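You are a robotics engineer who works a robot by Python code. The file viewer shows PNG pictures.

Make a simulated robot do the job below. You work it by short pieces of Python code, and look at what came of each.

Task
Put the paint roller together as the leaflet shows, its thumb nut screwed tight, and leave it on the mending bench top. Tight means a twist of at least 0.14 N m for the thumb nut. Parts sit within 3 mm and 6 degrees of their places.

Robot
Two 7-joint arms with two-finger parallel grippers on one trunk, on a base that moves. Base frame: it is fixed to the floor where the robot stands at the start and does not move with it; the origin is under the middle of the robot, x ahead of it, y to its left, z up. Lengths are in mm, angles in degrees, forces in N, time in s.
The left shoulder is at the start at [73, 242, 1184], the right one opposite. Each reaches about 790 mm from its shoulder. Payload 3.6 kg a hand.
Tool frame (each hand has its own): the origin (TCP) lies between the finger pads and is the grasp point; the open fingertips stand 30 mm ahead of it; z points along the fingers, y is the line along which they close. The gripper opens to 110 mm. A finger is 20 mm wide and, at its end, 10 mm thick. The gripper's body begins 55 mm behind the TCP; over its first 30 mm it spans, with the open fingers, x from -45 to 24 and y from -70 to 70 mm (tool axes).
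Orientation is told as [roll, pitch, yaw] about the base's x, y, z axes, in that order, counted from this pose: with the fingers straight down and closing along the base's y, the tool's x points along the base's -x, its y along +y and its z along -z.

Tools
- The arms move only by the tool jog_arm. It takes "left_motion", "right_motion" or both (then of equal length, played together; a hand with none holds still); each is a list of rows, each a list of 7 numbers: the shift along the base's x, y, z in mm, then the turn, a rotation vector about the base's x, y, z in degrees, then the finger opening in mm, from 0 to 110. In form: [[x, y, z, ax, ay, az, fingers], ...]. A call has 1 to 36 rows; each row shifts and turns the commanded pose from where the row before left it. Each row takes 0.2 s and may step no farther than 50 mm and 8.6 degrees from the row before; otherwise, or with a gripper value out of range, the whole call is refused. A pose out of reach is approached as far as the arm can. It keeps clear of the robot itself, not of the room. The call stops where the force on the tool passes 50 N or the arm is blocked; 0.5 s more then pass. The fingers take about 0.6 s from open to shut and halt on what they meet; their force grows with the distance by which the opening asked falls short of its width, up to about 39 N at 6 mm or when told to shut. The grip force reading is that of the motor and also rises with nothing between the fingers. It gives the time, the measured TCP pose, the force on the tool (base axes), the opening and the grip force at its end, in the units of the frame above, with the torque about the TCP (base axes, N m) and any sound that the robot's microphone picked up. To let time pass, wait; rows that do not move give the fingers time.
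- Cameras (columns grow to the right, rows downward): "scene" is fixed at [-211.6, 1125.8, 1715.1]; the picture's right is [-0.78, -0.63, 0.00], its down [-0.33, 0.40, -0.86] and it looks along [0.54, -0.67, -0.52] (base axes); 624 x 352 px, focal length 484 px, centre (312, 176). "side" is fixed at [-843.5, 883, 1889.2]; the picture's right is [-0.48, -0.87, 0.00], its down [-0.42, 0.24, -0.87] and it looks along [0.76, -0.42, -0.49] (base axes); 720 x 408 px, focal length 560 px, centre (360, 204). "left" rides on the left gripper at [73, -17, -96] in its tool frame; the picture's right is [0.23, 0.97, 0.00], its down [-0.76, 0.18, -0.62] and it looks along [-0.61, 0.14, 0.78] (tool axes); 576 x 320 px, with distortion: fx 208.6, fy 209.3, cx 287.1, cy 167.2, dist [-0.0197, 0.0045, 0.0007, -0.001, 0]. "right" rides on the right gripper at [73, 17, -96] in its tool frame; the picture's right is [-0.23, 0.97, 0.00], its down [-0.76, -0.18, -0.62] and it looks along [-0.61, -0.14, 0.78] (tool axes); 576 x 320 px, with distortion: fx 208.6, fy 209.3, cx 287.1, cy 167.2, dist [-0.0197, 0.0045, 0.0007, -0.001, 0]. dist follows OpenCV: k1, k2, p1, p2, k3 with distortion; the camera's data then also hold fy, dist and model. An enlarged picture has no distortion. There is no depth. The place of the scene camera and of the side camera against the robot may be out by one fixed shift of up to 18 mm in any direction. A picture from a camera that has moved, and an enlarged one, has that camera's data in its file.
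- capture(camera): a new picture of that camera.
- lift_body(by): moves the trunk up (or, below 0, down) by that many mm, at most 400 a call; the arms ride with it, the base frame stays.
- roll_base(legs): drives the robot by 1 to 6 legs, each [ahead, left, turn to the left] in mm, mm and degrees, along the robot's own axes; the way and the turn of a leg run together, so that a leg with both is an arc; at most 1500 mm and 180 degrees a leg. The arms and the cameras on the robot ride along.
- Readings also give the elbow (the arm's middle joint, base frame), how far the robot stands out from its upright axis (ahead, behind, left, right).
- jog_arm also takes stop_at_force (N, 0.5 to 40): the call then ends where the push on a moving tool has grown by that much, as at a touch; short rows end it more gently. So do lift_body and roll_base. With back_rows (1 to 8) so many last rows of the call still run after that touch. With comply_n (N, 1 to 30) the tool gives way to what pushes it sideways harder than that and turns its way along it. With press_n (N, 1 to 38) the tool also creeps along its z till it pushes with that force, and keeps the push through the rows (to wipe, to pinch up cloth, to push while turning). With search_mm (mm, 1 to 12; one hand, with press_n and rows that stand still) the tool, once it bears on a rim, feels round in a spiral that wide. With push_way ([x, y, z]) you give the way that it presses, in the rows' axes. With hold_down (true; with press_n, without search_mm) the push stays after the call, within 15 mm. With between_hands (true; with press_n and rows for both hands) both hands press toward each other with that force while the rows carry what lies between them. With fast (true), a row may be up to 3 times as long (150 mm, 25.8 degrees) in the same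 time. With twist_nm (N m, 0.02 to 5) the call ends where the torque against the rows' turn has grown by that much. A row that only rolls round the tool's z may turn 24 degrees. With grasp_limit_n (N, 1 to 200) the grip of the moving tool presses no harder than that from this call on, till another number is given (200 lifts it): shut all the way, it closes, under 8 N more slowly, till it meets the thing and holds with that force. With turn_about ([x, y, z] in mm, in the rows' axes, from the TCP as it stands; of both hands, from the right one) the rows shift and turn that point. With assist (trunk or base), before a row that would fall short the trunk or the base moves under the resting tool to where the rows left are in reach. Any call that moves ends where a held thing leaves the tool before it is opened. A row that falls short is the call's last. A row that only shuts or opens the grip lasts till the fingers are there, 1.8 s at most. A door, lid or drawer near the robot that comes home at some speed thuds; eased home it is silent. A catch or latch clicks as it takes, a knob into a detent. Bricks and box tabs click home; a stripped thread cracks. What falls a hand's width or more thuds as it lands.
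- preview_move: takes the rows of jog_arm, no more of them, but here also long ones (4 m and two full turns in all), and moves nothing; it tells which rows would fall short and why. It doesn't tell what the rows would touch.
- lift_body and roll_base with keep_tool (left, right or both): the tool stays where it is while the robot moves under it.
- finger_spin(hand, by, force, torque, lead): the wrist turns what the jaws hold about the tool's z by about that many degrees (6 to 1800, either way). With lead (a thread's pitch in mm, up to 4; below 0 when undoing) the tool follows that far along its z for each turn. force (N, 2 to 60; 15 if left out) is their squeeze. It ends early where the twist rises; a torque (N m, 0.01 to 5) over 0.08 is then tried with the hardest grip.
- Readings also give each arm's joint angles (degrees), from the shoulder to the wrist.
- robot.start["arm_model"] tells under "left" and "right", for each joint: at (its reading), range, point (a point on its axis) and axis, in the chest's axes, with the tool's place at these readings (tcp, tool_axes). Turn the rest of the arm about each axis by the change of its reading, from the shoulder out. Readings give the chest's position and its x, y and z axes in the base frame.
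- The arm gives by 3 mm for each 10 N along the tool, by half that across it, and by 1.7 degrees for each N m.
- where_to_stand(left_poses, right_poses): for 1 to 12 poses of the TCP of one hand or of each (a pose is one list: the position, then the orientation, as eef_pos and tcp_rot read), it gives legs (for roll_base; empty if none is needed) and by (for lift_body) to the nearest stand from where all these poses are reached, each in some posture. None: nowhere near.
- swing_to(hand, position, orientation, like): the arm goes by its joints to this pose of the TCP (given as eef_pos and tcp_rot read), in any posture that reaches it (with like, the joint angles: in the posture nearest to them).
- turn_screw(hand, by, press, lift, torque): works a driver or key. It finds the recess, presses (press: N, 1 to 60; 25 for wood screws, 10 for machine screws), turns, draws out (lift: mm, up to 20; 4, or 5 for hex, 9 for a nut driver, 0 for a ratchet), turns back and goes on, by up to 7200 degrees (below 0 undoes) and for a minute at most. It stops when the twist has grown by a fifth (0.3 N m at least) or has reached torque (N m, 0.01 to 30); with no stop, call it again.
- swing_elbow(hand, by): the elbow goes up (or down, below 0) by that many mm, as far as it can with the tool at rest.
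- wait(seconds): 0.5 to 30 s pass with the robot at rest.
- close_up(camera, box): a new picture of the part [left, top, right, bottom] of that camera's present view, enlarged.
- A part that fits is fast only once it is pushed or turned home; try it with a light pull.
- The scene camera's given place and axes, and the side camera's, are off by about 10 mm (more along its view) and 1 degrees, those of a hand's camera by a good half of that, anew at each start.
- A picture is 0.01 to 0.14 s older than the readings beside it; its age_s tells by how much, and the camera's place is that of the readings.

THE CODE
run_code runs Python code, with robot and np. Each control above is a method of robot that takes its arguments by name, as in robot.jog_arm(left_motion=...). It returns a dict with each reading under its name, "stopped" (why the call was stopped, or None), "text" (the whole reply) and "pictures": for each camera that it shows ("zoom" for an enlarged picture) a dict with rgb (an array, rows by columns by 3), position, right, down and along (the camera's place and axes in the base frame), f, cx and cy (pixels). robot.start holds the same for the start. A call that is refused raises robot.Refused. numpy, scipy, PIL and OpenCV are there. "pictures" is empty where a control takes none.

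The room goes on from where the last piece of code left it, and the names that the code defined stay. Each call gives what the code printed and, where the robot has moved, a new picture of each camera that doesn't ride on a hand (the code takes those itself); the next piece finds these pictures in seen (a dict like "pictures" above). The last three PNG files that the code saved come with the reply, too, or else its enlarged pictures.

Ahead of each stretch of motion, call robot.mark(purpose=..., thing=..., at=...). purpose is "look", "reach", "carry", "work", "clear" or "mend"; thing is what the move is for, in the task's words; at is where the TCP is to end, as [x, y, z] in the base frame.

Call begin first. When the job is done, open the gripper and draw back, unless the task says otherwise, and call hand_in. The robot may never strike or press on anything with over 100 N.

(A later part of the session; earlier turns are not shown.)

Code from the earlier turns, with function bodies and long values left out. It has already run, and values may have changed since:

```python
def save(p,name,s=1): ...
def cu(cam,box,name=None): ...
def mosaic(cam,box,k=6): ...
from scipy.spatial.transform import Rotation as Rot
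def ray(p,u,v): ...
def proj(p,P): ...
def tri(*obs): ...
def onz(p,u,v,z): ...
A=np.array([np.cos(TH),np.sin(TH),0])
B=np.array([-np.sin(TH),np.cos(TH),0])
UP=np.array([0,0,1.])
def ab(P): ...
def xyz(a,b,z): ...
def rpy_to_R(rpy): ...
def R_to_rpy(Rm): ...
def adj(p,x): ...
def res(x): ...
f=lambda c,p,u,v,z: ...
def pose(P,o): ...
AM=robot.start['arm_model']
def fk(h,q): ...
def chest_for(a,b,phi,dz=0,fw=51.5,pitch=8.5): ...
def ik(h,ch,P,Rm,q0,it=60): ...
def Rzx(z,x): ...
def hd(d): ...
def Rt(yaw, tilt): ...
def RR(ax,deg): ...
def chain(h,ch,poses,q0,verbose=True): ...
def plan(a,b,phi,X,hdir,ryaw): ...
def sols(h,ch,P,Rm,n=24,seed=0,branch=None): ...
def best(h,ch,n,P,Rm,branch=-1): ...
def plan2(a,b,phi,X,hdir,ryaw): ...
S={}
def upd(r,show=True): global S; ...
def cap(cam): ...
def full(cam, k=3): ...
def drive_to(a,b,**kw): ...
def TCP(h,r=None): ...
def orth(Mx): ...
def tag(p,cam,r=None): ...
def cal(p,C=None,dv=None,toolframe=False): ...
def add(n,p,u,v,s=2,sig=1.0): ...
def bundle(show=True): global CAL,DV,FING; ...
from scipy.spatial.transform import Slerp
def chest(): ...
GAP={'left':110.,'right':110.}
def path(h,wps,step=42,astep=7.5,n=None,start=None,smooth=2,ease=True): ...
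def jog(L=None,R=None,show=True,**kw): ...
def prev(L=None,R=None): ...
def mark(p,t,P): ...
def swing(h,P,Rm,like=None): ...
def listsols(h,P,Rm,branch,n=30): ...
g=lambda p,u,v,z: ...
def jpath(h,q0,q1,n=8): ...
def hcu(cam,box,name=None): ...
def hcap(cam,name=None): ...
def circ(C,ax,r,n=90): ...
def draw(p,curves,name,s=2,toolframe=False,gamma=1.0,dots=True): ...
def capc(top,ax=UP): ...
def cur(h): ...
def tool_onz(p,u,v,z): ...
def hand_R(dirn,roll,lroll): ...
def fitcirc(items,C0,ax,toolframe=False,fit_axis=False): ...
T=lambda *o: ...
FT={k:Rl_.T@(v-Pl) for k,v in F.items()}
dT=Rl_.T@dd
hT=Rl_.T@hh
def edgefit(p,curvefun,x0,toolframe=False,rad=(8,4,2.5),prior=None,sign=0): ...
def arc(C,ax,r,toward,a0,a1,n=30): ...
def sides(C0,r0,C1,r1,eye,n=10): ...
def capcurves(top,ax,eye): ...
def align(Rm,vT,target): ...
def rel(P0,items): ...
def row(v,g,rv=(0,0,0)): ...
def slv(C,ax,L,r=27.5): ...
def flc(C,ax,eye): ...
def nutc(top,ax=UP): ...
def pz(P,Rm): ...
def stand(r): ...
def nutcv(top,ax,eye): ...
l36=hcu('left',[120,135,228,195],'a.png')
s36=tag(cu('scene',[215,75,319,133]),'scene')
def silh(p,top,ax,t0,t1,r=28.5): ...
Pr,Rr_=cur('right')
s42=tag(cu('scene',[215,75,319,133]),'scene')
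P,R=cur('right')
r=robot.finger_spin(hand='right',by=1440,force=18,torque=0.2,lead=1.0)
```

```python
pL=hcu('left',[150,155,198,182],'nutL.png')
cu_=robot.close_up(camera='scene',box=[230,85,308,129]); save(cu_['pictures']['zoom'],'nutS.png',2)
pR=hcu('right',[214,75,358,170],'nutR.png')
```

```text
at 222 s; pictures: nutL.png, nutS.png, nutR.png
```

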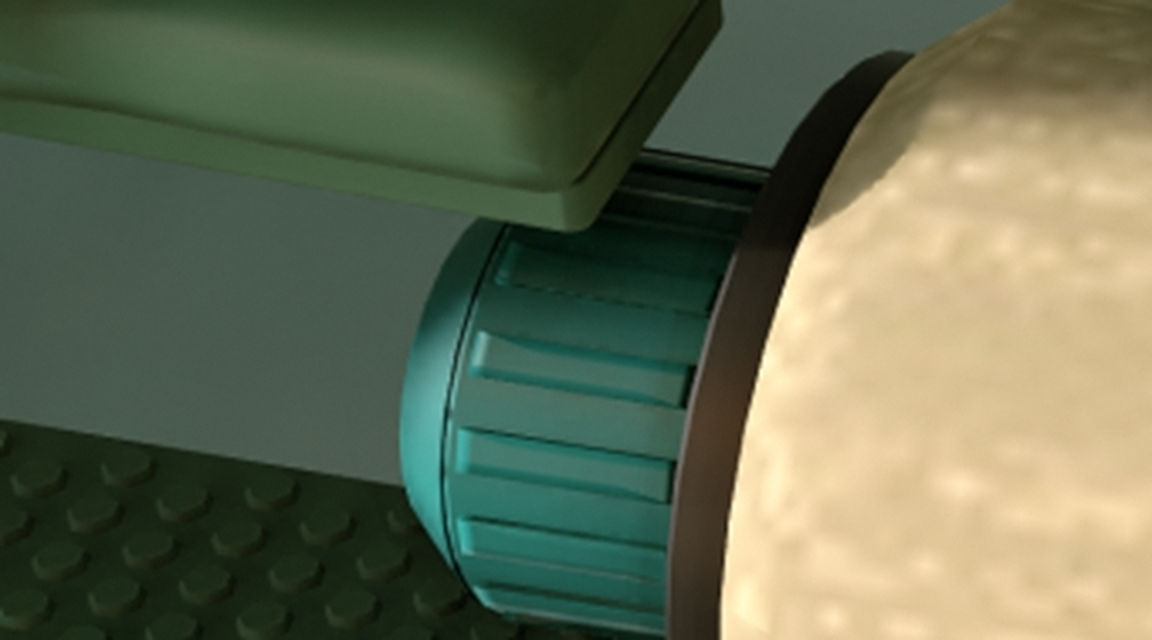

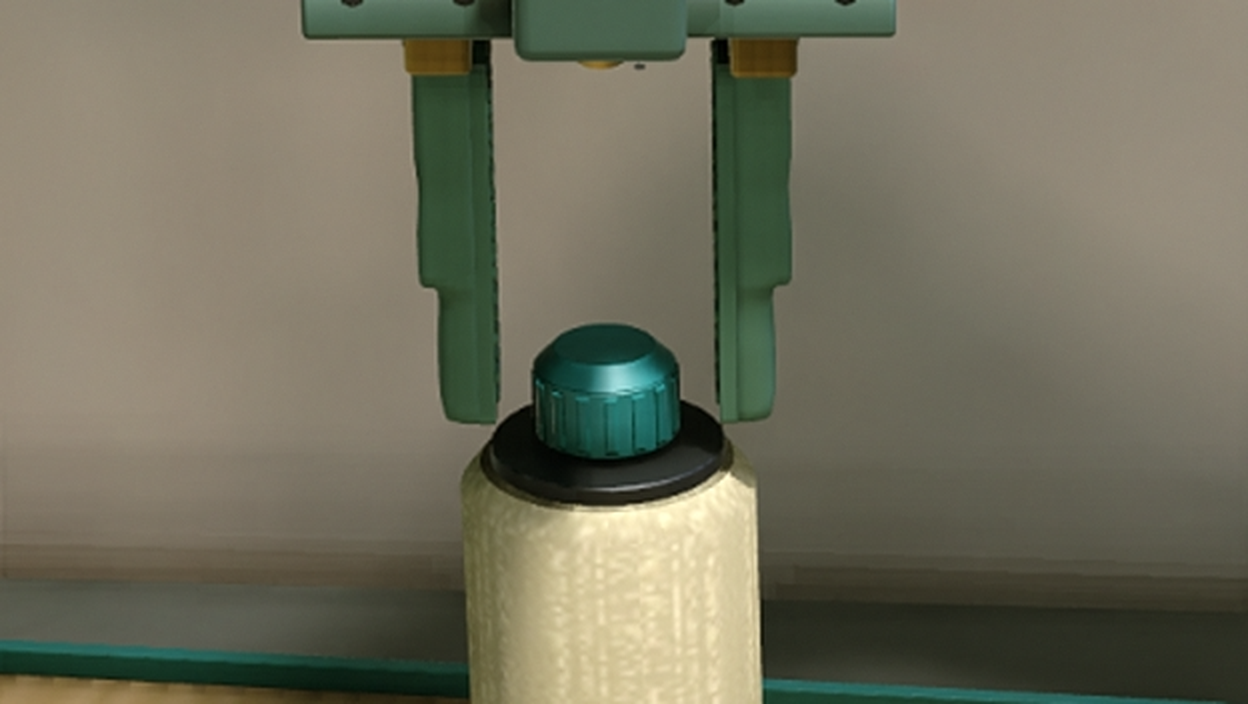

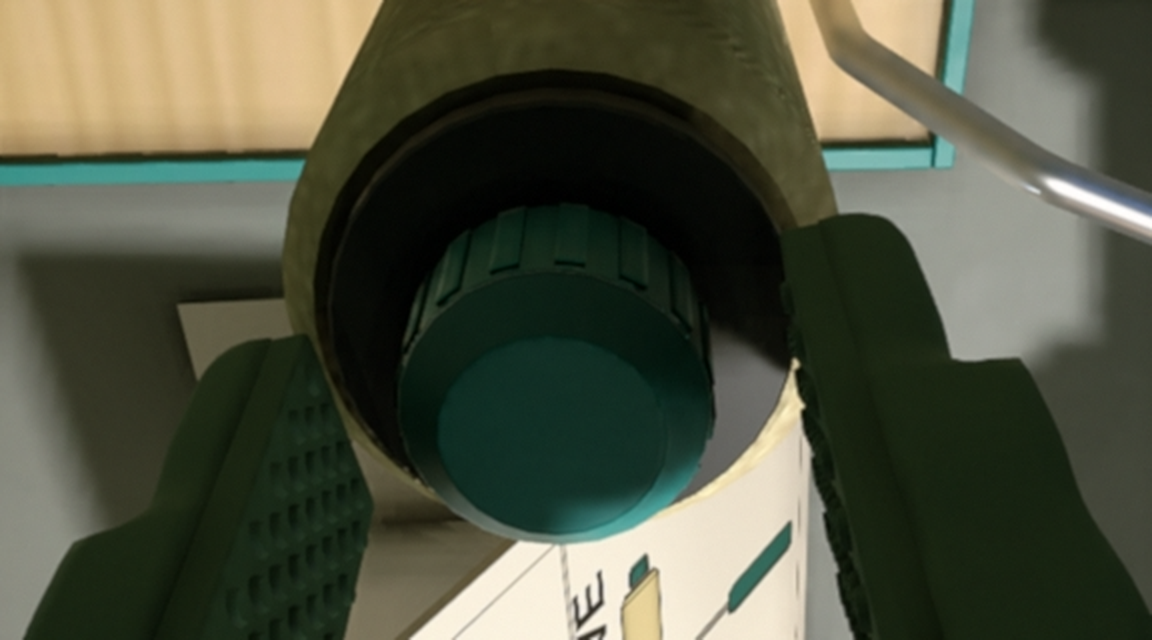

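```python
import os,glob,inspect
fs=sorted(glob.glob('*.png'),key=os.path.getmtime)[-15:]
print(fs)
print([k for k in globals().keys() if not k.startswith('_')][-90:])
c=robot.close_up(camera='scene',box=[256,101,282,119]); pS=c['pictures']['zoom']; print(pS['rgb'].shape,pS['f'],pS['cx'],pS['cy'])
from PIL import Image
im=pS['rgb'].astype(float); im=(np.clip(im/255,0,1)**0.5*255).astype(np.uint8)
Image.fromarray(im).resize((im.shape[1]*2,im.shape[0]*2),Image.BICUBIC).save('g1.png')
c=robot.close_up(camera='side',box=[318,146,346,166]); pD=c['pictures']['zoom']
im=pD['rgb'].astype(float); im=(np.clip(im/255,0,1)**0.5*255).astype(np.uint8)
Image.fromarray(im).resize((im.shape[1]*2,im.shape[0]*2),Image.BICUBIC).save('g2.png')
im=pR['rgb'].astype(float); im=(np.clip(im/255*2,0,1)**0.5*255).astype(np.uint8)
Image.fromarray(im).resize((im.shape[1]*2,im.shape[0]*2),Image.BICUBIC).save('g3.png')
```

```text
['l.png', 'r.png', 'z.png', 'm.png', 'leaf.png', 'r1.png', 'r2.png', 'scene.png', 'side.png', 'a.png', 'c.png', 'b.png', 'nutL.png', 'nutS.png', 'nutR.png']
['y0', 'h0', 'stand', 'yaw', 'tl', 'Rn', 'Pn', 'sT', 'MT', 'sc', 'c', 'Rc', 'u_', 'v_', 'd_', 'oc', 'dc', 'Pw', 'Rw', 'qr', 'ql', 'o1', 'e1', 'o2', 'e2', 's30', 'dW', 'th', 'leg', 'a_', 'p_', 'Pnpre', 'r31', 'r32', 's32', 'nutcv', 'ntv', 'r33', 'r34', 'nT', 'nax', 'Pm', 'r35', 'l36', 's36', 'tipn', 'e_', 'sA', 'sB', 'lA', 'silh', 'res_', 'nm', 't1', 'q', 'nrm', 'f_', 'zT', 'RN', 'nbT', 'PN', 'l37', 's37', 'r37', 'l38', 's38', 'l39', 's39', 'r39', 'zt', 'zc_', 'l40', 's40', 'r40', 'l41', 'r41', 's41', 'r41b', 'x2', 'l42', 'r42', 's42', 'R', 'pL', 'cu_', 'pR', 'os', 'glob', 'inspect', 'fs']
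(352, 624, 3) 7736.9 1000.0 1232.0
at 222 s; pictures: g1.png, g2.png, g3.png
```

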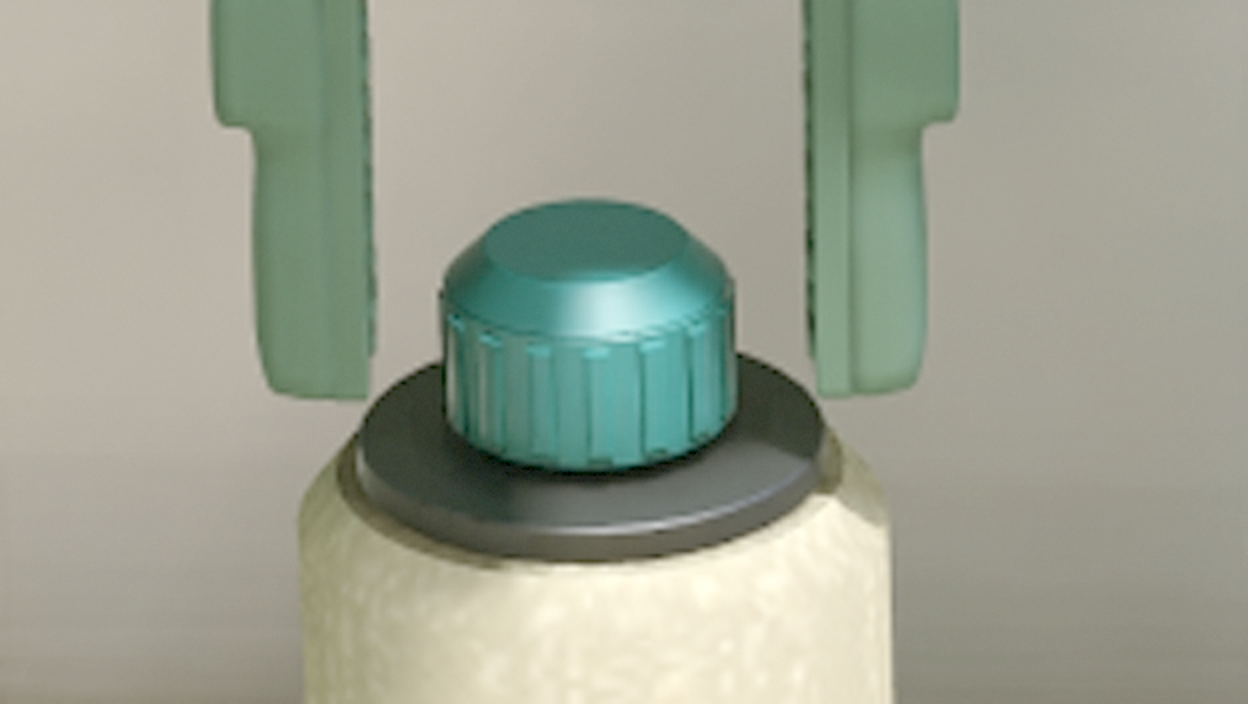

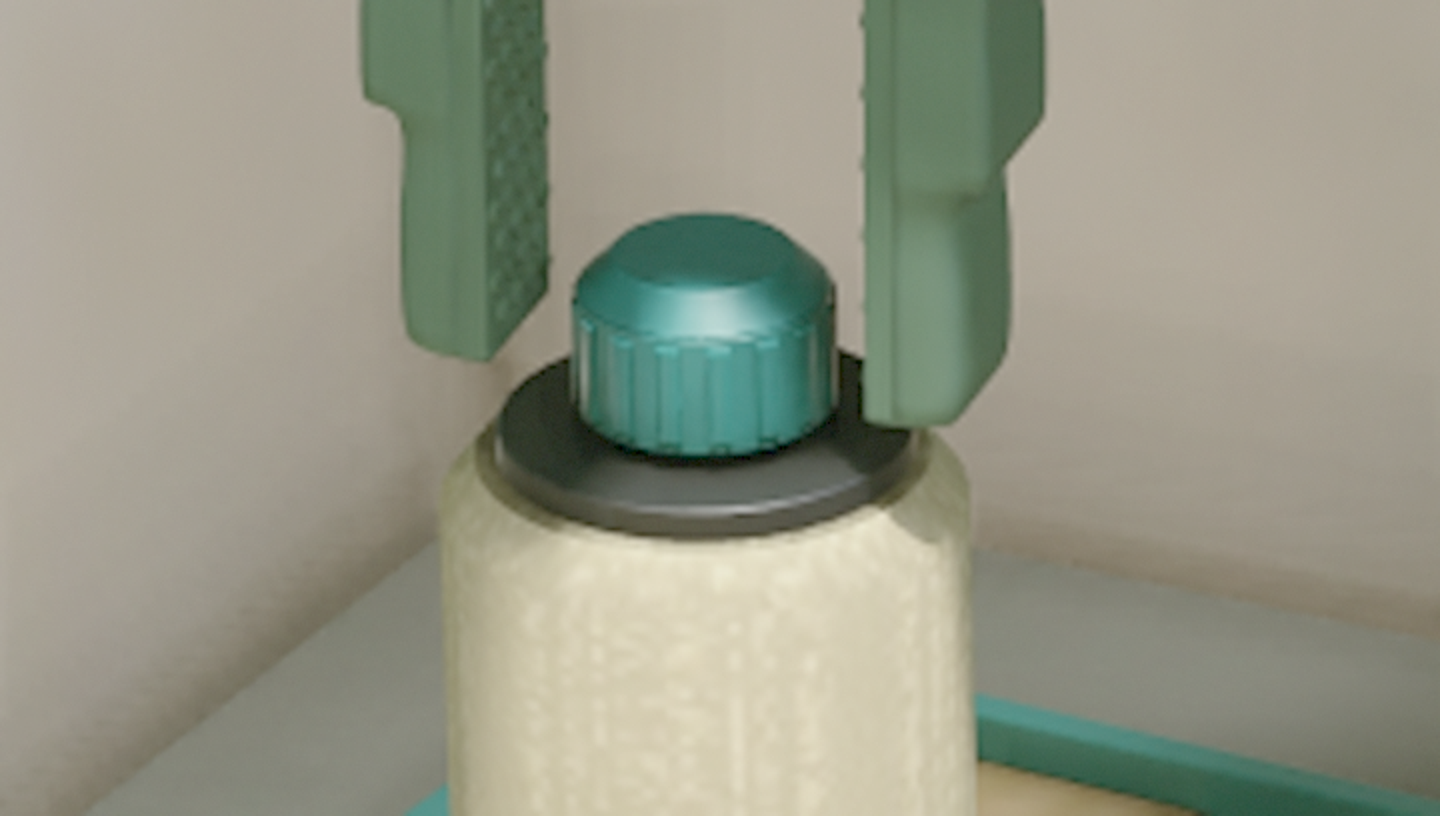

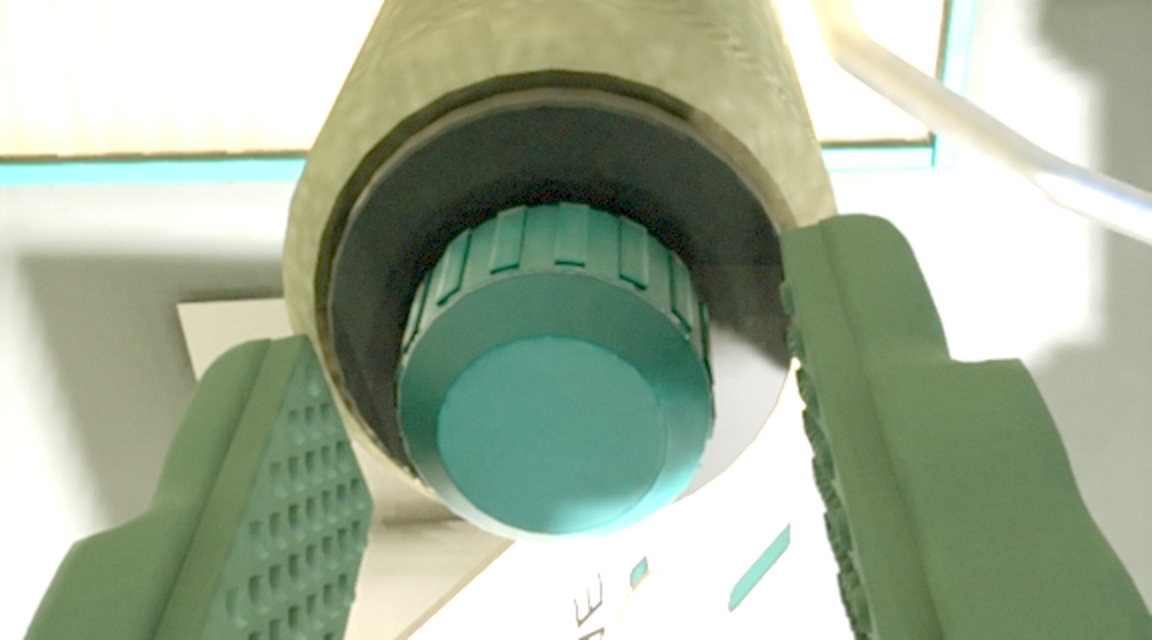

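```python
for k in ['s30','s32','l36','s36','s37','l37','s41','s42','l41','l42','r35','r34','r33','r32','r31']:
    p=globals()[k]
    try: print(k,p['rgb'].shape,round(p['f']),round(p['cx']),round(p['cy']),np.round(p['position']))
    except Exception as e: print(k,type(p))
def crop(p,P,mm=40,out=600,g=0.6):
    d=np.array(P)-np.array(p['position']); z=d@np.array(p['along']); u=p['cx']+p['f']*(d@np.array(p['right']))/z; v=p['cy']+p['f']*(d@np.array(p['down']))/z
    h=mm*p['f']/z
    im=Image.fromarray((np.clip(p['rgb']/255.,0,1)**g*255).astype(np.uint8))
    return im.transform((out,out),Image.EXTENT,(u-h,v-h,u+h,v+h),Image.BICUBIC)
Pc=xyz(697,-346,1078)
W=Image.new('RGB',(1800,600))
for i,p in enumerate([s36,s42,pS]):
    p=dict(p)
    W.paste(crop(p,Pc),(600*i,0))
W.save('g1.png')
Image.fromarray(l36['rgb']).resize((1152,640),Image.BICUBIC).save('g2.png')
```

```text
s30 (352, 624, 3) 2901 582 608 [-212. 1126. 1715.]
s32 (352, 624, 3) 2901 672 488 [-212. 1126. 1715.]
l36 (320, 576, 3) 1097 887 172 [470. 116. 961.]
s36 (352, 624, 3) 2901 582 608 [-212. 1126. 1715.]
s37 (352, 624, 3) 2901 582 608 [-212. 1126. 1715.]
l37 (320, 576, 3) 1232 1026 195 [470. 116. 961.]
s41 (352, 624, 3) 2901 582 608 [-212. 1126. 1715.]
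s42 (352, 624, 3) 2901 582 608 [-212. 1126. 1715.]
l41 (320, 576, 3) 1232 1026 195 [470. 118. 962.]
l42 (320, 576, 3) 1232 1026 195 [470. 118. 962.]
r35 (320, 576, 3) 830 292 308 [ 982.  -81. 1236.]
r34 (320, 576, 3) 830 292 308 [1124. -124.  940.]
r33 (320, 576, 3) 830 292 308 [1124. -123.  942.]
r32 (320, 576, 3) 829 292 368 [1121. -125.  982.]
r31 (320, 576, 3) 209 287 167 [ 850.  -62. 1090.]
at 222 s; pictures: g1.png, g2.png
```

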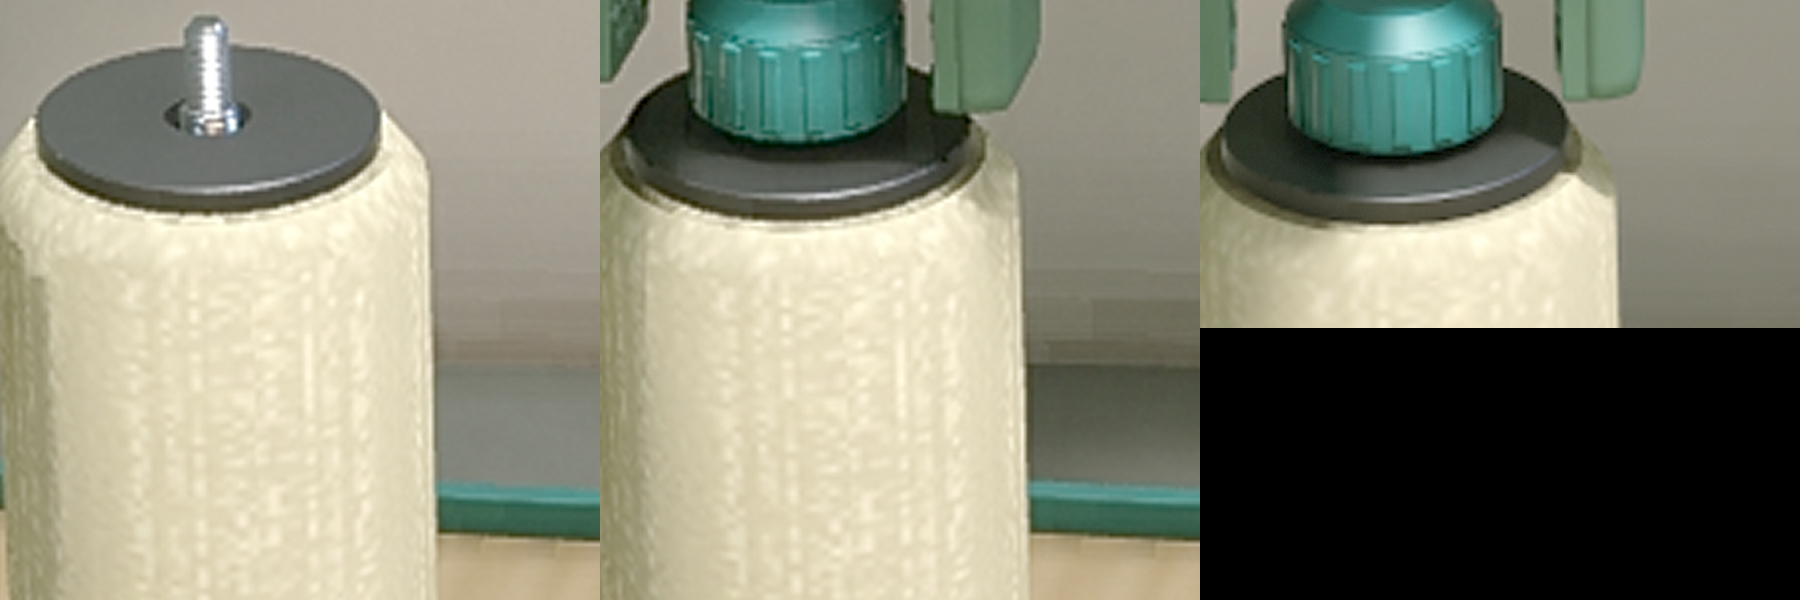

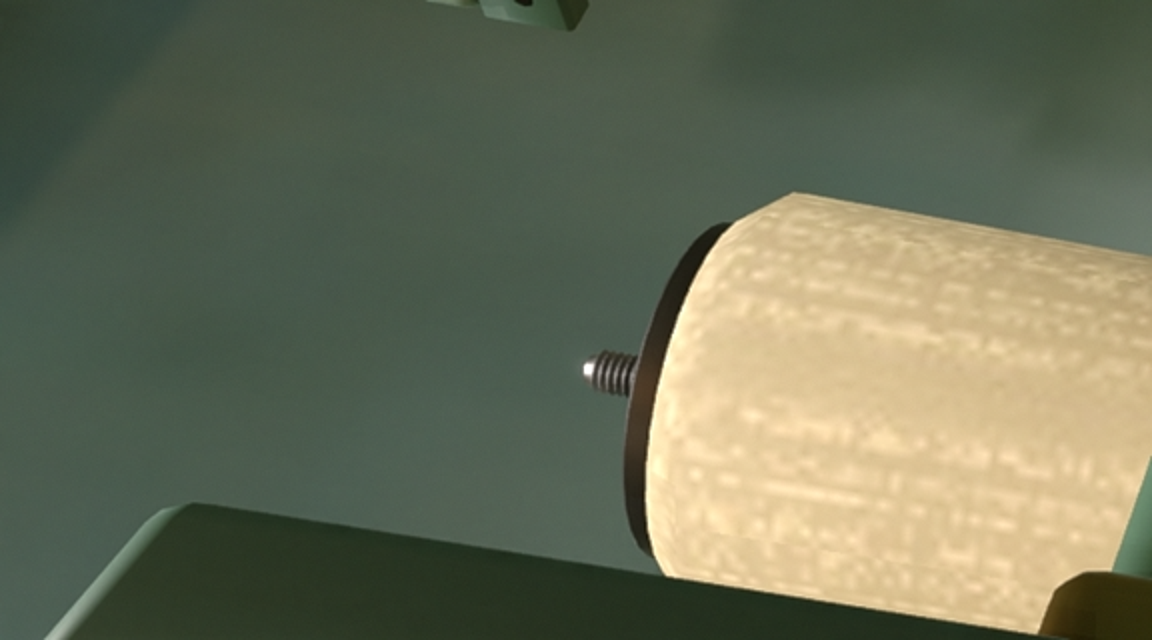

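```python
P,R=cur('right')
robot.mark(purpose='work',thing='thumb nut',at=[float(x) for x in P])
r0=robot.jog_arm(right_motion=[[0,0,0,0,0,0,0],[0,0,0,0,0,0,0]],grasp_limit_n=30); upd(r0)
print(r0['stopped'],r0['right_finger_gap'],r0['right_gripper_force'],r0['right_torque'],r0['right_contact_force'],r0['right_tcp_rot'],'L',r0['left_torque'])
zt_=R[:,2]
rows=[[0,0,0,*(zt_*0.6).tolist(),0] for i in range(24)]
r=robot.jog_arm(right_motion=rows,twist_nm=0.17); upd(r)
print(r['text'])
print('twist',np.array(r['right_torque'])@zt_,np.array(r0['right_torque'])@zt_)
```

```text
t 223.4 stopped: None
l [ 541.1 -253.8  947. ] rot [-90.9, -0.8, 45.6] F [-0.2, 0.5, -2.5] T [0.06, -0.04, 0.01] gap 31.2 grip 38.8 
   q [  81.   20. -115.   81.    3.   59.  119.] elb [ 298.5   61.6 1099.9]
r [ 698.6 -344.5 1107.9] rot [-1.4, 1.4, 133.9] F [0.6, 1.2, 2.1] T [0.01, -0.02, 0.01] gap 26.3 grip 27.3 
   q [ 114.   44.  -96.   99.  140. -117.   25.] elb [ 635.1 -623.7 1268.8]
base [ 153.4 -396.9] phi 30.3 out [555.0, 328.0, 399.0, 506.0] chest [ 197.6 -373.2 1203.7]
right joints allow a turn about the tool's z of: [180.0, -230.0]
None 26.3 27.3 [0.01, -0.02, 0.01] [0.6, 1.2, 2.1] [-1.4, 1.4, 133.9] L [0.06, -0.04, 0.01]
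t 224.5 stopped: stopped in row 4 (right hand): the torque grew by the amount asked; the commanded pose is now the measured one
l [ 541.4 -253.9  947.2] rot [-91.0, -0.8, 45.6] F [-0.4, 0.6, -0.9] T [0.07, 0.05, 0.06] gap 31.2 grip 39.0 
   q [  81.   20. -115.   81.    3.   59.  119.] elb [ 298.5   61.6 1099.9]
r [ 697.4 -344.2 1107.2] rot [-1.5, 1.3, 133.3] F [0.0, -0.3, 0.2] T [-0.08, 0.05, 0.04] gap 26.3 grip 26.8 
   q [ 115.   44.  -96.   99.  141. -117.   26.] elb [ 635.1 -623.7 1268.8]
base [ 153.4 -396.9] phi 30.3 out [555.0, 328.0, 398.0, 506.0] chest [ 197.6 -373.1 1203.6]
right joints allow a turn about the tool's z of: [180.0, -230.0]
stopped in row 4 (right hand): the torque grew by the amount asked; the commanded pose is now the measured one
time: 224.5
left_eef_pos: [589.1, 102.5, 947.2]
left_tcp_rot: [-91.0, -0.8, 45.6]
left_contact_force: [-0.4, 0.6, -0.9]
left_torque: [0.07, 0.05, 0.06]
left_finger_gap: 31.2
left_gripper_force: 39.0
left_joint angles: [80.9, 19.8, -114.8, 81.1, 3.2, 59.3, 119.4]
left_elbow: [209.2, 221.7, 1099.9]
right_eef_pos: [768.7, 118.0, 1107.2]
right_tcp_rot: [-1.5, 1.3, 133.3]
right_contact_force: [0.0, -0.3, 0.2]
right_torque: [-0.08, 0.05, 0.04]
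right_finger_gap: 26.3
right_gripper_force: 26.8
right_joint angles: [114.6, 44.1, -95.6, 98.7, 140.6, -117.3, 25.5]
right_elbow: [878.0, -146.6, 1268.8]
right joints allow a turn about the tool's z of: [180.0, -230.0]
trunk travel left (down, up): [-317.0, 446.0]
robot x, y, heading: [353.3, -237.2, 65.3]
stands out: [555.0, 328.0, 398.0, 506.0]
chest position: [375.9, -192.3, 1203.6]
chest axes: [[0.4163, 0.8994, -0.1336], [-0.9075, 0.4201, 0.0], [0.0561, 0.1213, 0.991]]
stopped in row 4 (right hand): the torque grew by the amount asked; the commanded pose is now the measured one
twist -0.0427901044443011 -0.009655766090567031
at 224 s; pictures: scene, side
```

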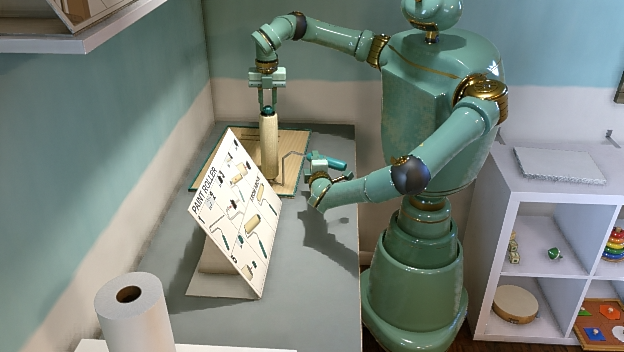

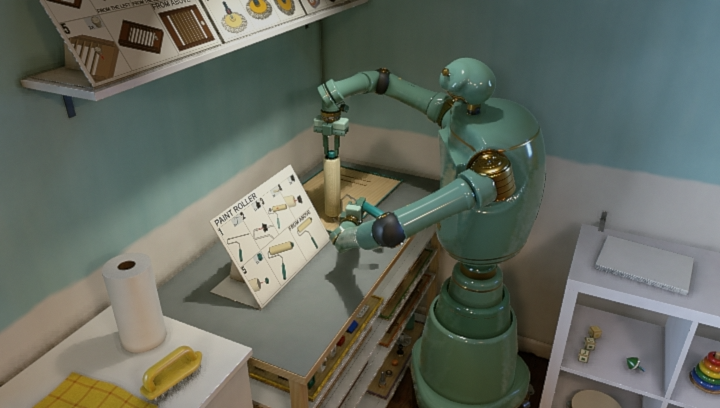

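```python
print(FT,dT,hT,GAP)
PL,RL=cur('left'); print(np.round(RL,3))
for k,v in FT.items(): print(k,np.round(ab(PL+RL@v),1))
```

```text
{'tip': array([-139.6 , -134.13,  120.92]), 'washer': array([-139.7 ,  117.37,  121.37]), 'U': array([-120.86,  144.4 ,  108.23]), 'hend': array([ 85.68,   0.74, -36.49])} [ 0. -1. -0.] [-0.82 -0.    0.57] {'left': 0, 'right': 41.9}
[[-0.7   0.02  0.71]
 [-0.71 -0.   -0.7 ]
 [-0.01 -1.    0.02]]
tip [ 699.1 -345.1 1085.7]
washer [ 703.1 -349.5  834.2]
U [ 682.6 -340.4  806.7]
hend [ 450.8 -234.   945.2]
at 224 s; pictures: none, as the robot has not moved
```

```python
uT=hT/np.linalg.norm(hT); vT=dT.copy(); wT=np.cross(vT,uT); 
if wT[2]>0: wT=-wT
print(wT,[ (k,np.round([v@uT,v@vT,v@wT],1)) for k,v in FT.items()])
def uvw(u,v,w=-19.1): return u*uT+v*vT+w*wT
bal=[]  # spheres (centre in tool, radius)
for v in np.linspace(-95,110,12): bal.append((uvw(184,v),31))
bal.append((uvw(184,132),17))
for u in np.linspace(-80,35,7): bal.append((uvw(u,0),17))
for u,v in [(60,0),(80,-10),(100,-50),(120,-95),(135,-130),(160,-144),(182,-130)]: bal.append((uvw(u,v),6))
hand=[(np.array([x,y,z],float),r) for x,y,z,r in [(0,22,20,12),(0,-22,20,12),(-10,50,-70,35),(-10,-50,-70,35),(73,-17,-96,30),(0,0,-130,45),(0,0,-190,50)]]
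def clear(P,R,items):
    out={}
    C=np.array([ab(P+R@c) for c,r in items]); rad=np.array([r for c,r in items])
    out['bench']=(C[:,2]-rad-800).min()
    # leaflet as rectangle
    e=np.array([149,0,265.]); Ln=np.linalg.norm(e); e/=Ln; d=C-np.array([649,0,800]); s=np.clip(d@e,0,Ln); bb=np.clip(C[:,1],-232,188)
    Q=np.array([649,0,800])+s[:,None]*e; Q[:,1]=bb
    out['leaf']=(np.linalg.norm(C-Q,axis=1)-rad).min()
    Q=np.clip(C,[592,-765,800],[965,-265,814]); out['tray']=(np.linalg.norm(C-Q,axis=1)-rad).min()
    Q=np.clip(C,[380,365,0],[1000,900,1200]); out['cab']=(np.linalg.norm(C-Q,axis=1)-rad).min()
    out['body']=(np.linalg.norm(C[:,:2]-np.array([185,-380]),axis=1)-rad-170).min()
    return {k:int(round(v)) for k,v in out.items()}
ch=chest(); qL=np.array(S['left_joint angles']); print(AM['left']['range'])
for yaw in [90,80,70]:
  for (a_,b_) in [(580,80)]:
    Rf=Rt(yaw,37.7); Pf=xyz(a_,b_,840)
    print('yaw',yaw,clear(Pf,Rf,bal),clear(Pf,Rf,hand),'geodesic',np.degrees(Rot.from_matrix(Rf@RL.T).magnitude()).round())
    sl=Slerp([0,1],Rot.from_matrix(np.array([RL,Rf])))
    chain('left',ch,[('lift',xyz(500,-235,1000),RL),('mid',xyz(480,-90,1000),sl(0.5).as_matrix()),('over',xyz(a_-15,b_,930),Rf),('down',Pf,Rf)],qL)
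```

```text
[-0.57  0.   -0.82] [('tip', array([183.9, 133.9, -19.2])), ('washer', array([ 183.9, -117.6,  -19.2])), ('U', array([ 160.9, -144.6,  -19.2])), ('hend', array([-91.1,  -0.6, -19.2]))]
[[-66.0, 170.0], [-23.0, 147.0], [-147.0, 147.0], [2.0, 144.0], [-164.0, 164.0], [-164.0, 164.0], [-172.0, 172.0]]
yaw 90 {'bench': -2, 'leaf': 46, 'tray': 249, 'cab': 69, 'body': 362} {'bench': 12, 'leaf': 31, 'tray': 206, 'cab': 261, 'body': 304} geodesic 138.0
l lift     True 0 [  88.   31. -115.   98.    5.   53.  122.] elbow [ 263.  101. 1140.]
l mid      True 0 [ 134.   36. -146.  129.   50.  -15.  151.] elbow [ 203.  106. 1336.]
l over     True 0 [ 115.    5. -146.   79.  110.  -77.  153.] elbow [ 351.    9. 1270.]
l down     True 0 [  99.    1. -146.   62.  105.  -73.  151.] elbow [ 368.   -6. 1186.]
yaw 80 {'bench': -2, 'leaf': 32, 'tray': 251, 'cab': 56, 'body': 353} {'bench': 12, 'leaf': 37, 'tray': 205, 'cab': 257, 'body': 290} geodesic 131.0
l lift     True 0 [  88.   31. -115.   98.    5.   53.  122.] elbow [ 263.  101. 1140.]
l mid      True 0 [ 133.   37. -146.  128.   52.  -13.  142.] elbow [ 199.  110. 1332.]
l over     True 0 [ 116.    8. -146.   85.  101.  -71.  149.] elbow [ 341.   20. 1279.]
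l down     True 0 [ 101.    4. -146.   70.   95.  -68.  148.] elbow [ 361.    8. 1197.]
yaw 70 {'bench': -2, 'leaf': 22, 'tray': 257, 'cab': 48, 'body': 346} {'bench': 12, 'leaf': 38, 'tray': 209, 'cab': 254, 'body': 279} geodesic 125.0
l lift     True 0 [  88.   31. -115.   98.    5.   53.  122.] elbow [ 263.  101. 1140.]
l mid      True 0 [ 132.   38. -146.  127.   57.  -10.  129.] elbow [ 196.  113. 1327.]
l over     True 0 [ 118.   11. -146.   90.   91.  -66.  145.] elbow [ 330.   33. 1284.]
l down     True 0 [ 103.    7. -146.   76.   85.  -63.  145.] elbow [ 352.   22. 1204.]
at 224 s; pictures: none, as the robot has not moved
```

```python
PR,RRt=cur('right')
Rf=Rt(80,37.7); Pf=xyz(564,90,840)
sl=Slerp([0,1],Rot.from_matrix(np.array([RL,Rf])))
GAP['right']=0
wL=[(xyz(530,-240,980),sl(0.04).as_matrix(),0),(xyz(490,-90,1000),sl(0.5).as_matrix(),0),(xyz(520,70,950),sl(0.95).as_matrix(),0),(Pf+np.array([0,0,50]),Rf,0),(Pf+np.array([0,0,12]),Rf,0)]
rowsL=path('left',wL,step=32,astep=6.0)
GAP['right']=50
wR=[(PR+np.array([0,0,50]),RRt,50),(xyz(640,-440,1200),RRt,50),(xyz(540,-520,1190),RRt,50)]
rowsR=path('right',wR,step=40)
GAP['right']=0
print(len(rowsL),len(rowsR))
def play(P,R,rows):
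    out=[]
    for r_ in rows:
        P=P+np.array(r_[:3]); R=Rot.from_rotvec(np.radians(r_[3:6])).as_matrix()@R; out.append((P,R))
    return out
TL=play(PL,RL,rowsL); TR=play(PR,RRt,rowsR)
rh=[(np.array([x,y,z],float),r) for x,y,z,r in [(0,30,20,13),(0,-30,20,13),(0,30,-20,15),(0,-30,-20,15),(-10,50,-70,35),(-10,-50,-70,35),(73,17,-96,30),(0,0,-130,45)]]
for i,(P,R) in enumerate(TL):
    Pr,Rr=TR[min(i+4,len(TR)-1)]
    d=min(np.linalg.norm(P+R@c-Pr-Rr@c2)-r1-r2 for c,r1 in bal+hand for c2,r2 in rh)
    print(i,ab(P).round(0),clear(P,R,bal+hand),round(d))
prev(L=rowsL); prev(R=rowsR)
ps=robot.capture(camera='scene')['pictures']['scene']
ps=robot.close_up(camera='scene',box=[140,170,420,352])['pictures']['zoom']; ps=tag(ps,'scene') or ps
pts=[]
for c,r_ in bal:
    C=Pf+Rf@c
    pts.append(np.array([[C[0]+r_*np.cos(t),C[1]+r_*np.sin(t),800] for t in np.linspace(0,6.28,24)]))
draw(ps,pts,'g1.png')
```

```text
26 9
0 [ 536. -246.  962.] {'bench': 12, 'leaf': 71, 'tray': -2, 'cab': 375, 'body': 121} 98
1 [ 530. -234.  975.] {'bench': 16, 'leaf': 45, 'tray': 2, 'cab': 366, 'body': 119} 136
2 [ 525. -221.  982.] {'bench': 14, 'leaf': 13, 'tray': 0, 'cab': 358, 'body': 118} 181
3 [ 521. -206.  985.] {'bench': 10, 'leaf': -21, 'tray': 20, 'cab': 350, 'body': 120} 228
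4 [ 517. -191.  987.] {'bench': 6, 'leaf': -28, 'tray': 39, 'cab': 344, 'body': 122} 272
5 [ 513. -177.  989.] {'bench': 4, 'leaf': -23, 'tray': 68, 'cab': 339, 'body': 125} 296
6 [ 510. -162.  991.] {'bench': 4, 'leaf': -16, 'tray': 99, 'cab': 336, 'body': 128} 320
7 [ 506. -147.  993.] {'bench': 6, 'leaf': -6, 'tray': 128, 'cab': 334, 'body': 129} 346
8 [ 502. -132.  995.] {'bench': 9, 'leaf': 5, 'tray': 156, 'cab': 334, 'body': 130} 371
9 [ 498. -118.  997.] {'bench': 15, 'leaf': 14, 'tray': 182, 'cab': 334, 'body': 132} 375
10 [ 494. -103.  998.] {'bench': 21, 'leaf': 13, 'tray': 206, 'cab': 336, 'body': 135} 376
11 [493. -88. 998.] {'bench': 25, 'leaf': 11, 'tray': 227, 'cab': 305, 'body': 140} 378
12 [494. -72. 994.] {'bench': 28, 'leaf': 7, 'tray': 243, 'cab': 274, 'body': 147} 382
13 [497. -56. 990.] {'bench': 30, 'leaf': 2, 'tray': 254, 'cab': 243, 'body': 157} 388
14 [500. -40. 985.] {'bench': 34, 'leaf': -1, 'tray': 260, 'cab': 214, 'body': 168} 395
15 [503. -24. 980.] {'bench': 39, 'leaf': -3, 'tray': 263, 'cab': 186, 'body': 179} 402
16 [506.  -8. 975.] {'bench': 46, 'leaf': -4, 'tray': 262, 'cab': 161, 'body': 192} 412
17 [509.   8. 970.] {'bench': 53, 'leaf': -3, 'tray': 263, 'cab': 137, 'body': 205} 416
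18 [512.  24. 965.] {'bench': 62, 'leaf': -1, 'tray': 265, 'cab': 115, 'body': 214} 415
19 [515.  40. 960.] {'bench': 71, 'leaf': 2, 'tray': 268, 'cab': 95, 'body': 222} 416
20 [519.  55. 953.] {'bench': 80, 'leaf': 3, 'tray': 265, 'cab': 78, 'body': 232} 418
21 [528.  68. 940.] {'bench': 82, 'leaf': 15, 'tray': 255, 'cab': 65, 'body': 245} 420
22 [541.  78. 921.] {'bench': 70, 'leaf': 20, 'tray': 245, 'cab': 56, 'body': 261} 428
23 [554.  85. 897.] {'bench': 53, 'leaf': 28, 'tray': 233, 'cab': 50, 'body': 274} 437
24 [562.  89. 873.] {'bench': 32, 'leaf': 34, 'tray': 225, 'cab': 47, 'body': 282} 448
25 [564.  90. 852.] {'bench': 11, 'leaf': 38, 'tray': 219, 'cab': 46, 'body': 285} 457
every row is in reach
right hand would fall short: row 8, 9 (row 8: joint 1, 5 at its end (1 is at the shoulder); short by 23.0 mm and 0.0 degrees; another posture of the arm reaches the last pose; with assist the robot looks for a place from which the rows are in reach)
at 224 s; pictures: scene, side, g1.png
```

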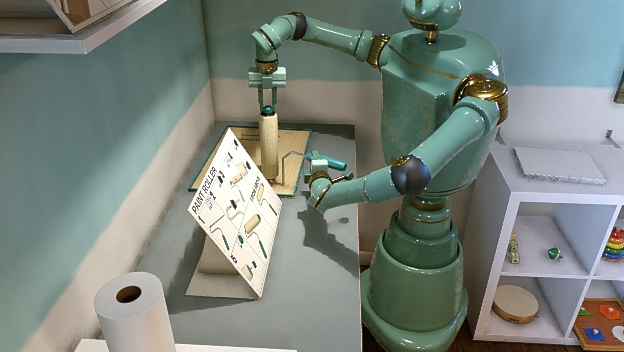

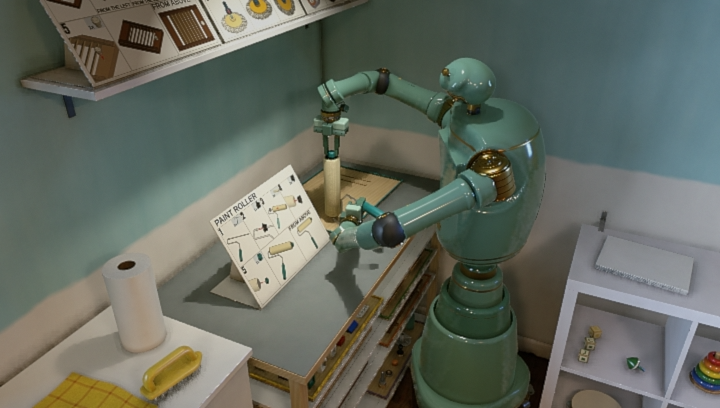

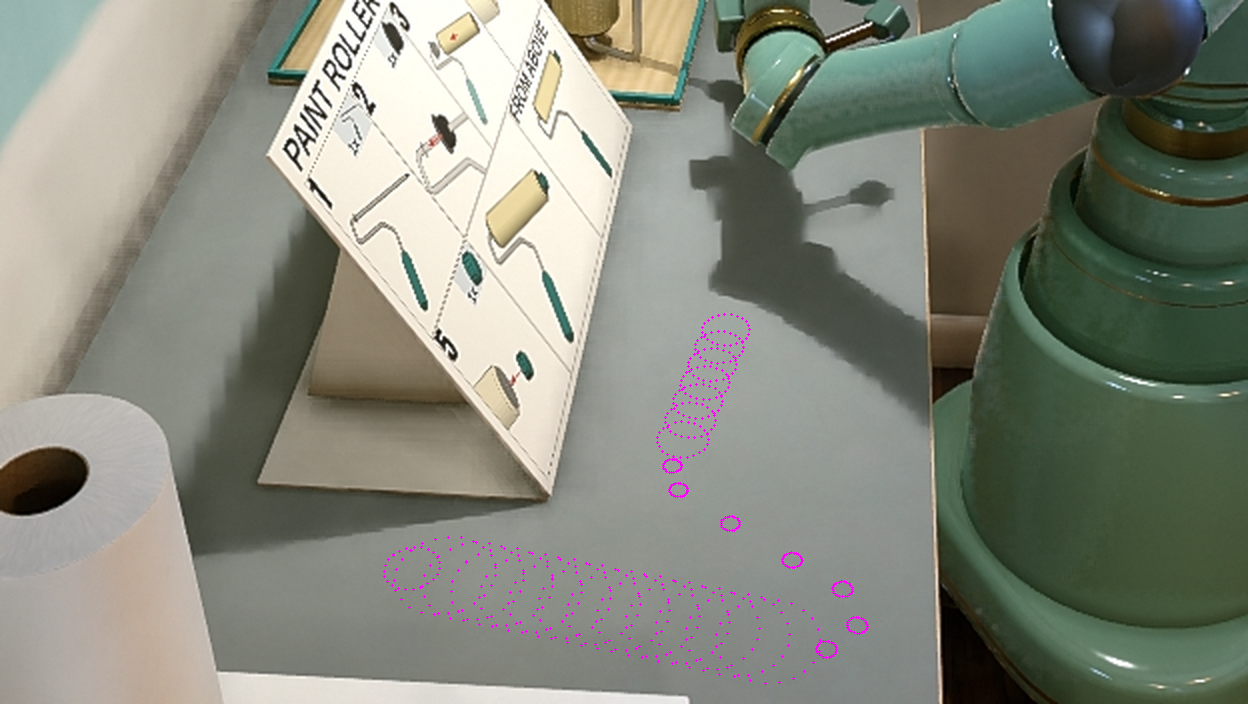

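```python
hW=RL@uT; yaw0=np.degrees(np.arctan2(hW@B,hW@A)); print(yaw0)
Rflat0=Rt(yaw0,35); slr=Slerp([0,1],Rot.from_matrix(np.array([RL,Rflat0])))
def Ry(yaw,f): return Rot.from_rotvec(np.radians(yaw-yaw0)*UP).as_matrix()@slr(f).as_matrix()
Rf=Rt(82,37.7); Pf=xyz(562,92,840)
wL=[(xyz(520,-250,995),Ry(yaw0,0.05),0),(xyz(465,-190,1045),Ry(-12,0.45),0),(xyz(455,-70,1055),Ry(22,0.8),0),(xyz(475,50,1010),Ry(60,0.97),0),(xyz(535,92,925),Rf,0),(Pf+np.array([0,0,40]),Rf,0),(Pf+np.array([0,0,12]),Rf,0)]
rowsL=path('left',wL,step=34,astep=6.5)
GAP['right']=50
wR=[(PR+np.array([0,0,55]),RRt,50),(xyz(660,-420,1205),RRt,50),(xyz(610,-480,1205),RRt,50)]
rowsR=path('right',wR,step=40)
GAP['right']=0
print(len(rowsL),len(rowsR))
TL=play(PL,RL,rowsL); TR=play(PR,RRt,rowsR)
q=qL.copy()
for i,(P,R) in enumerate(TL):
    Pr,Rr=TR[min(i+2,len(TR)-1)]
    d=min(np.linalg.norm(P+R@c-Pr-Rr@c2)-r1-r2 for c,r1 in bal+hand for c2,r2 in rh)
    q,ok,el=ik('left',ch,P,R,q)
    print(i,ab(P).round(0),clear(P,R,bal+hand),round(d),ok,q.round(0),ab(el).round(0))
prev(L=rowsL); prev(R=rowsR)
```

```text
-24.353542210041514
28 7
0 [ 532. -252.  967.] {'bench': 20, 'leaf': 82, 'tray': 6, 'cab': 380, 'body': 116} 37 True [  84.   23. -115.   87.    4.   56.  121.] [ 292.   73. 1118.]
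1 [ 522. -248.  987.] {'bench': 39, 'leaf': 74, 'tray': 25, 'cab': 376, 'body': 109} 49 True [  88.   26. -116.   93.    5.   51.  123.] [ 284.   86. 1139.]
2 [ 512. -240. 1002.] {'bench': 52, 'leaf': 54, 'tray': 38, 'cab': 372, 'body': 103} 69 True [  93.   30. -117.  101.    6.   42.  125.] [ 271.  101. 1166.]
3 [ 502. -231. 1012.] {'bench': 62, 'leaf': 34, 'tray': 48, 'cab': 367, 'body': 98} 92 True [  98.   33. -119.  108.    6.   35.  128.] [ 257.  112. 1191.]
4 [ 493. -221. 1020.] {'bench': 73, 'leaf': 19, 'tray': 65, 'cab': 364, 'body': 95} 113 True [ 104.   35. -122.  113.    6.   28.  131.] [ 244.  119. 1216.]
5 [ 484. -210. 1028.] {'bench': 86, 'leaf': 19, 'tray': 91, 'cab': 363, 'body': 93} 117 True [ 110.   37. -125.  119.    6.   21.  134.] [ 232.  123. 1242.]
6 [ 475. -200. 1036.] {'bench': 101, 'leaf': 29, 'tray': 114, 'cab': 363, 'body': 92} 122 True [ 117.   39. -129.  124.    6.   15.  137.] [ 220.  124. 1270.]
7 [ 468. -188. 1043.] {'bench': 116, 'leaf': 39, 'tray': 137, 'cab': 363, 'body': 91} 131 True [ 124.   39. -134.  128.    6.    9.  139.] [ 209.  120. 1297.]
8 [ 464. -173. 1046.] {'bench': 123, 'leaf': 45, 'tray': 160, 'cab': 364, 'body': 90} 153 True [ 130.   38. -138.  131.    8.    3.  143.] [ 200.  114. 1322.]
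9 [ 463. -157. 1048.] {'bench': 129, 'leaf': 52, 'tray': 187, 'cab': 365, 'body': 91} 179 True [ 136.   37. -143.  134.   11.   -2.  147.] [ 193.  105. 1346.]
10 [ 461. -141. 1050.] {'bench': 137, 'leaf': 60, 'tray': 212, 'cab': 367, 'body': 93} 208 True [ 141.   35. -146.  136.   20.   -8.  144.] [ 188.   95. 1366.]
11 [ 460. -124. 1051.] {'bench': 146, 'leaf': 71, 'tray': 232, 'cab': 354, 'body': 96} 237 True [ 143.   36. -146.  137.   39.  -15.  130.] [ 180.   94. 1371.]
12 [ 458. -107. 1052.] {'bench': 155, 'leaf': 83, 'tray': 247, 'cab': 320, 'body': 100} 268 True [ 145.   36. -146.  139.   47.  -22.  128.] [ 174.   92. 1377.]
13 [ 457.  -91. 1053.] {'bench': 164, 'leaf': 91, 'tray': 258, 'cab': 286, 'body': 104} 300 True [ 146.   36. -146.  140.   52.  -30.  130.] [ 172.   89. 1382.]
14 [ 457.  -73. 1053.] {'bench': 172, 'leaf': 85, 'tray': 268, 'cab': 254, 'body': 110} 333 True [ 147.   35. -146.  140.   55.  -37.  133.] [ 174.   85. 1386.]
15 [ 458.  -56. 1049.] {'bench': 172, 'leaf': 76, 'tray': 282, 'cab': 225, 'body': 119} 354 True [ 147.   34. -146.  139.   59.  -43.  135.] [ 179.   82. 1387.]
16 [ 461.  -37. 1043.] {'bench': 168, 'leaf': 67, 'tray': 299, 'cab': 196, 'body': 131} 367 True [ 146.   33. -146.  137.   64.  -48.  137.] [ 186.   80. 1386.]
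17 [ 464.  -18. 1036.] {'bench': 164, 'leaf': 60, 'tray': 319, 'cab': 168, 'body': 144} 382 True [ 144.   32. -146.  135.   68.  -52.  140.] [ 196.   78. 1384.]
18 [ 467.    1. 1029.] {'bench': 160, 'leaf': 55, 'tray': 321, 'cab': 140, 'body': 155} 382 True [ 142.   30. -146.  132.   72.  -57.  142.] [ 206.   76. 1380.]
19 [ 471.   19. 1021.] {'bench': 158, 'leaf': 52, 'tray': 321, 'cab': 115, 'body': 167} 382 True [ 140.   29. -146.  128.   77.  -61.  144.] [ 218.   74. 1375.]
20 [ 476.   37. 1012.] {'bench': 153, 'leaf': 47, 'tray': 318, 'cab': 92, 'body': 180} 382 True [ 138.   26. -146.  124.   81.  -64.  147.] [ 233.   71. 1367.]
21 [486.  53. 997.] {'bench': 144, 'leaf': 39, 'tray': 306, 'cab': 75, 'body': 197} 384 True [ 134.   24. -146.  118.   85.  -67.  149.] [ 253.   66. 1355.]
22 [500.  66. 976.] {'bench': 126, 'leaf': 28, 'tray': 287, 'cab': 62, 'body': 217} 389 True [ 129.   20. -146.  111.   88.  -69.  152.] [ 277.   60. 1336.]
23 [516.  78. 952.] {'bench': 106, 'leaf': 29, 'tray': 268, 'cab': 53, 'body': 240} 396 True [ 124.   17. -146.  102.   92.  -71.  154.] [ 301.   51. 1312.]
24 [533.  86. 926.] {'bench': 84, 'leaf': 44, 'tray': 251, 'cab': 51, 'body': 263} 406 True [ 118.   12. -146.   92.   97.  -73.  155.] [ 325.   39. 1284.]
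25 [548.  91. 900.] {'bench': 58, 'leaf': 41, 'tray': 239, 'cab': 47, 'body': 277} 419 True [ 112.   10. -146.   85.   96.  -72.  153.] [ 338.   33. 1257.]
26 [558.  92. 874.] {'bench': 33, 'leaf': 41, 'tray': 228, 'cab': 46, 'body': 284} 427 True [ 108.    8. -146.   79.   95.  -70.  152.] [ 346.   27. 1232.]
27 [562.  92. 852.] {'bench': 11, 'leaf': 43, 'tray': 221, 'cab': 46, 'body': 287} 434 True [ 104.    7. -146.   75.   94.  -69.  151.] [ 351.   22. 1212.]
every row is in reach
every row is in reach
at 224 s; pictures: scene, side
```

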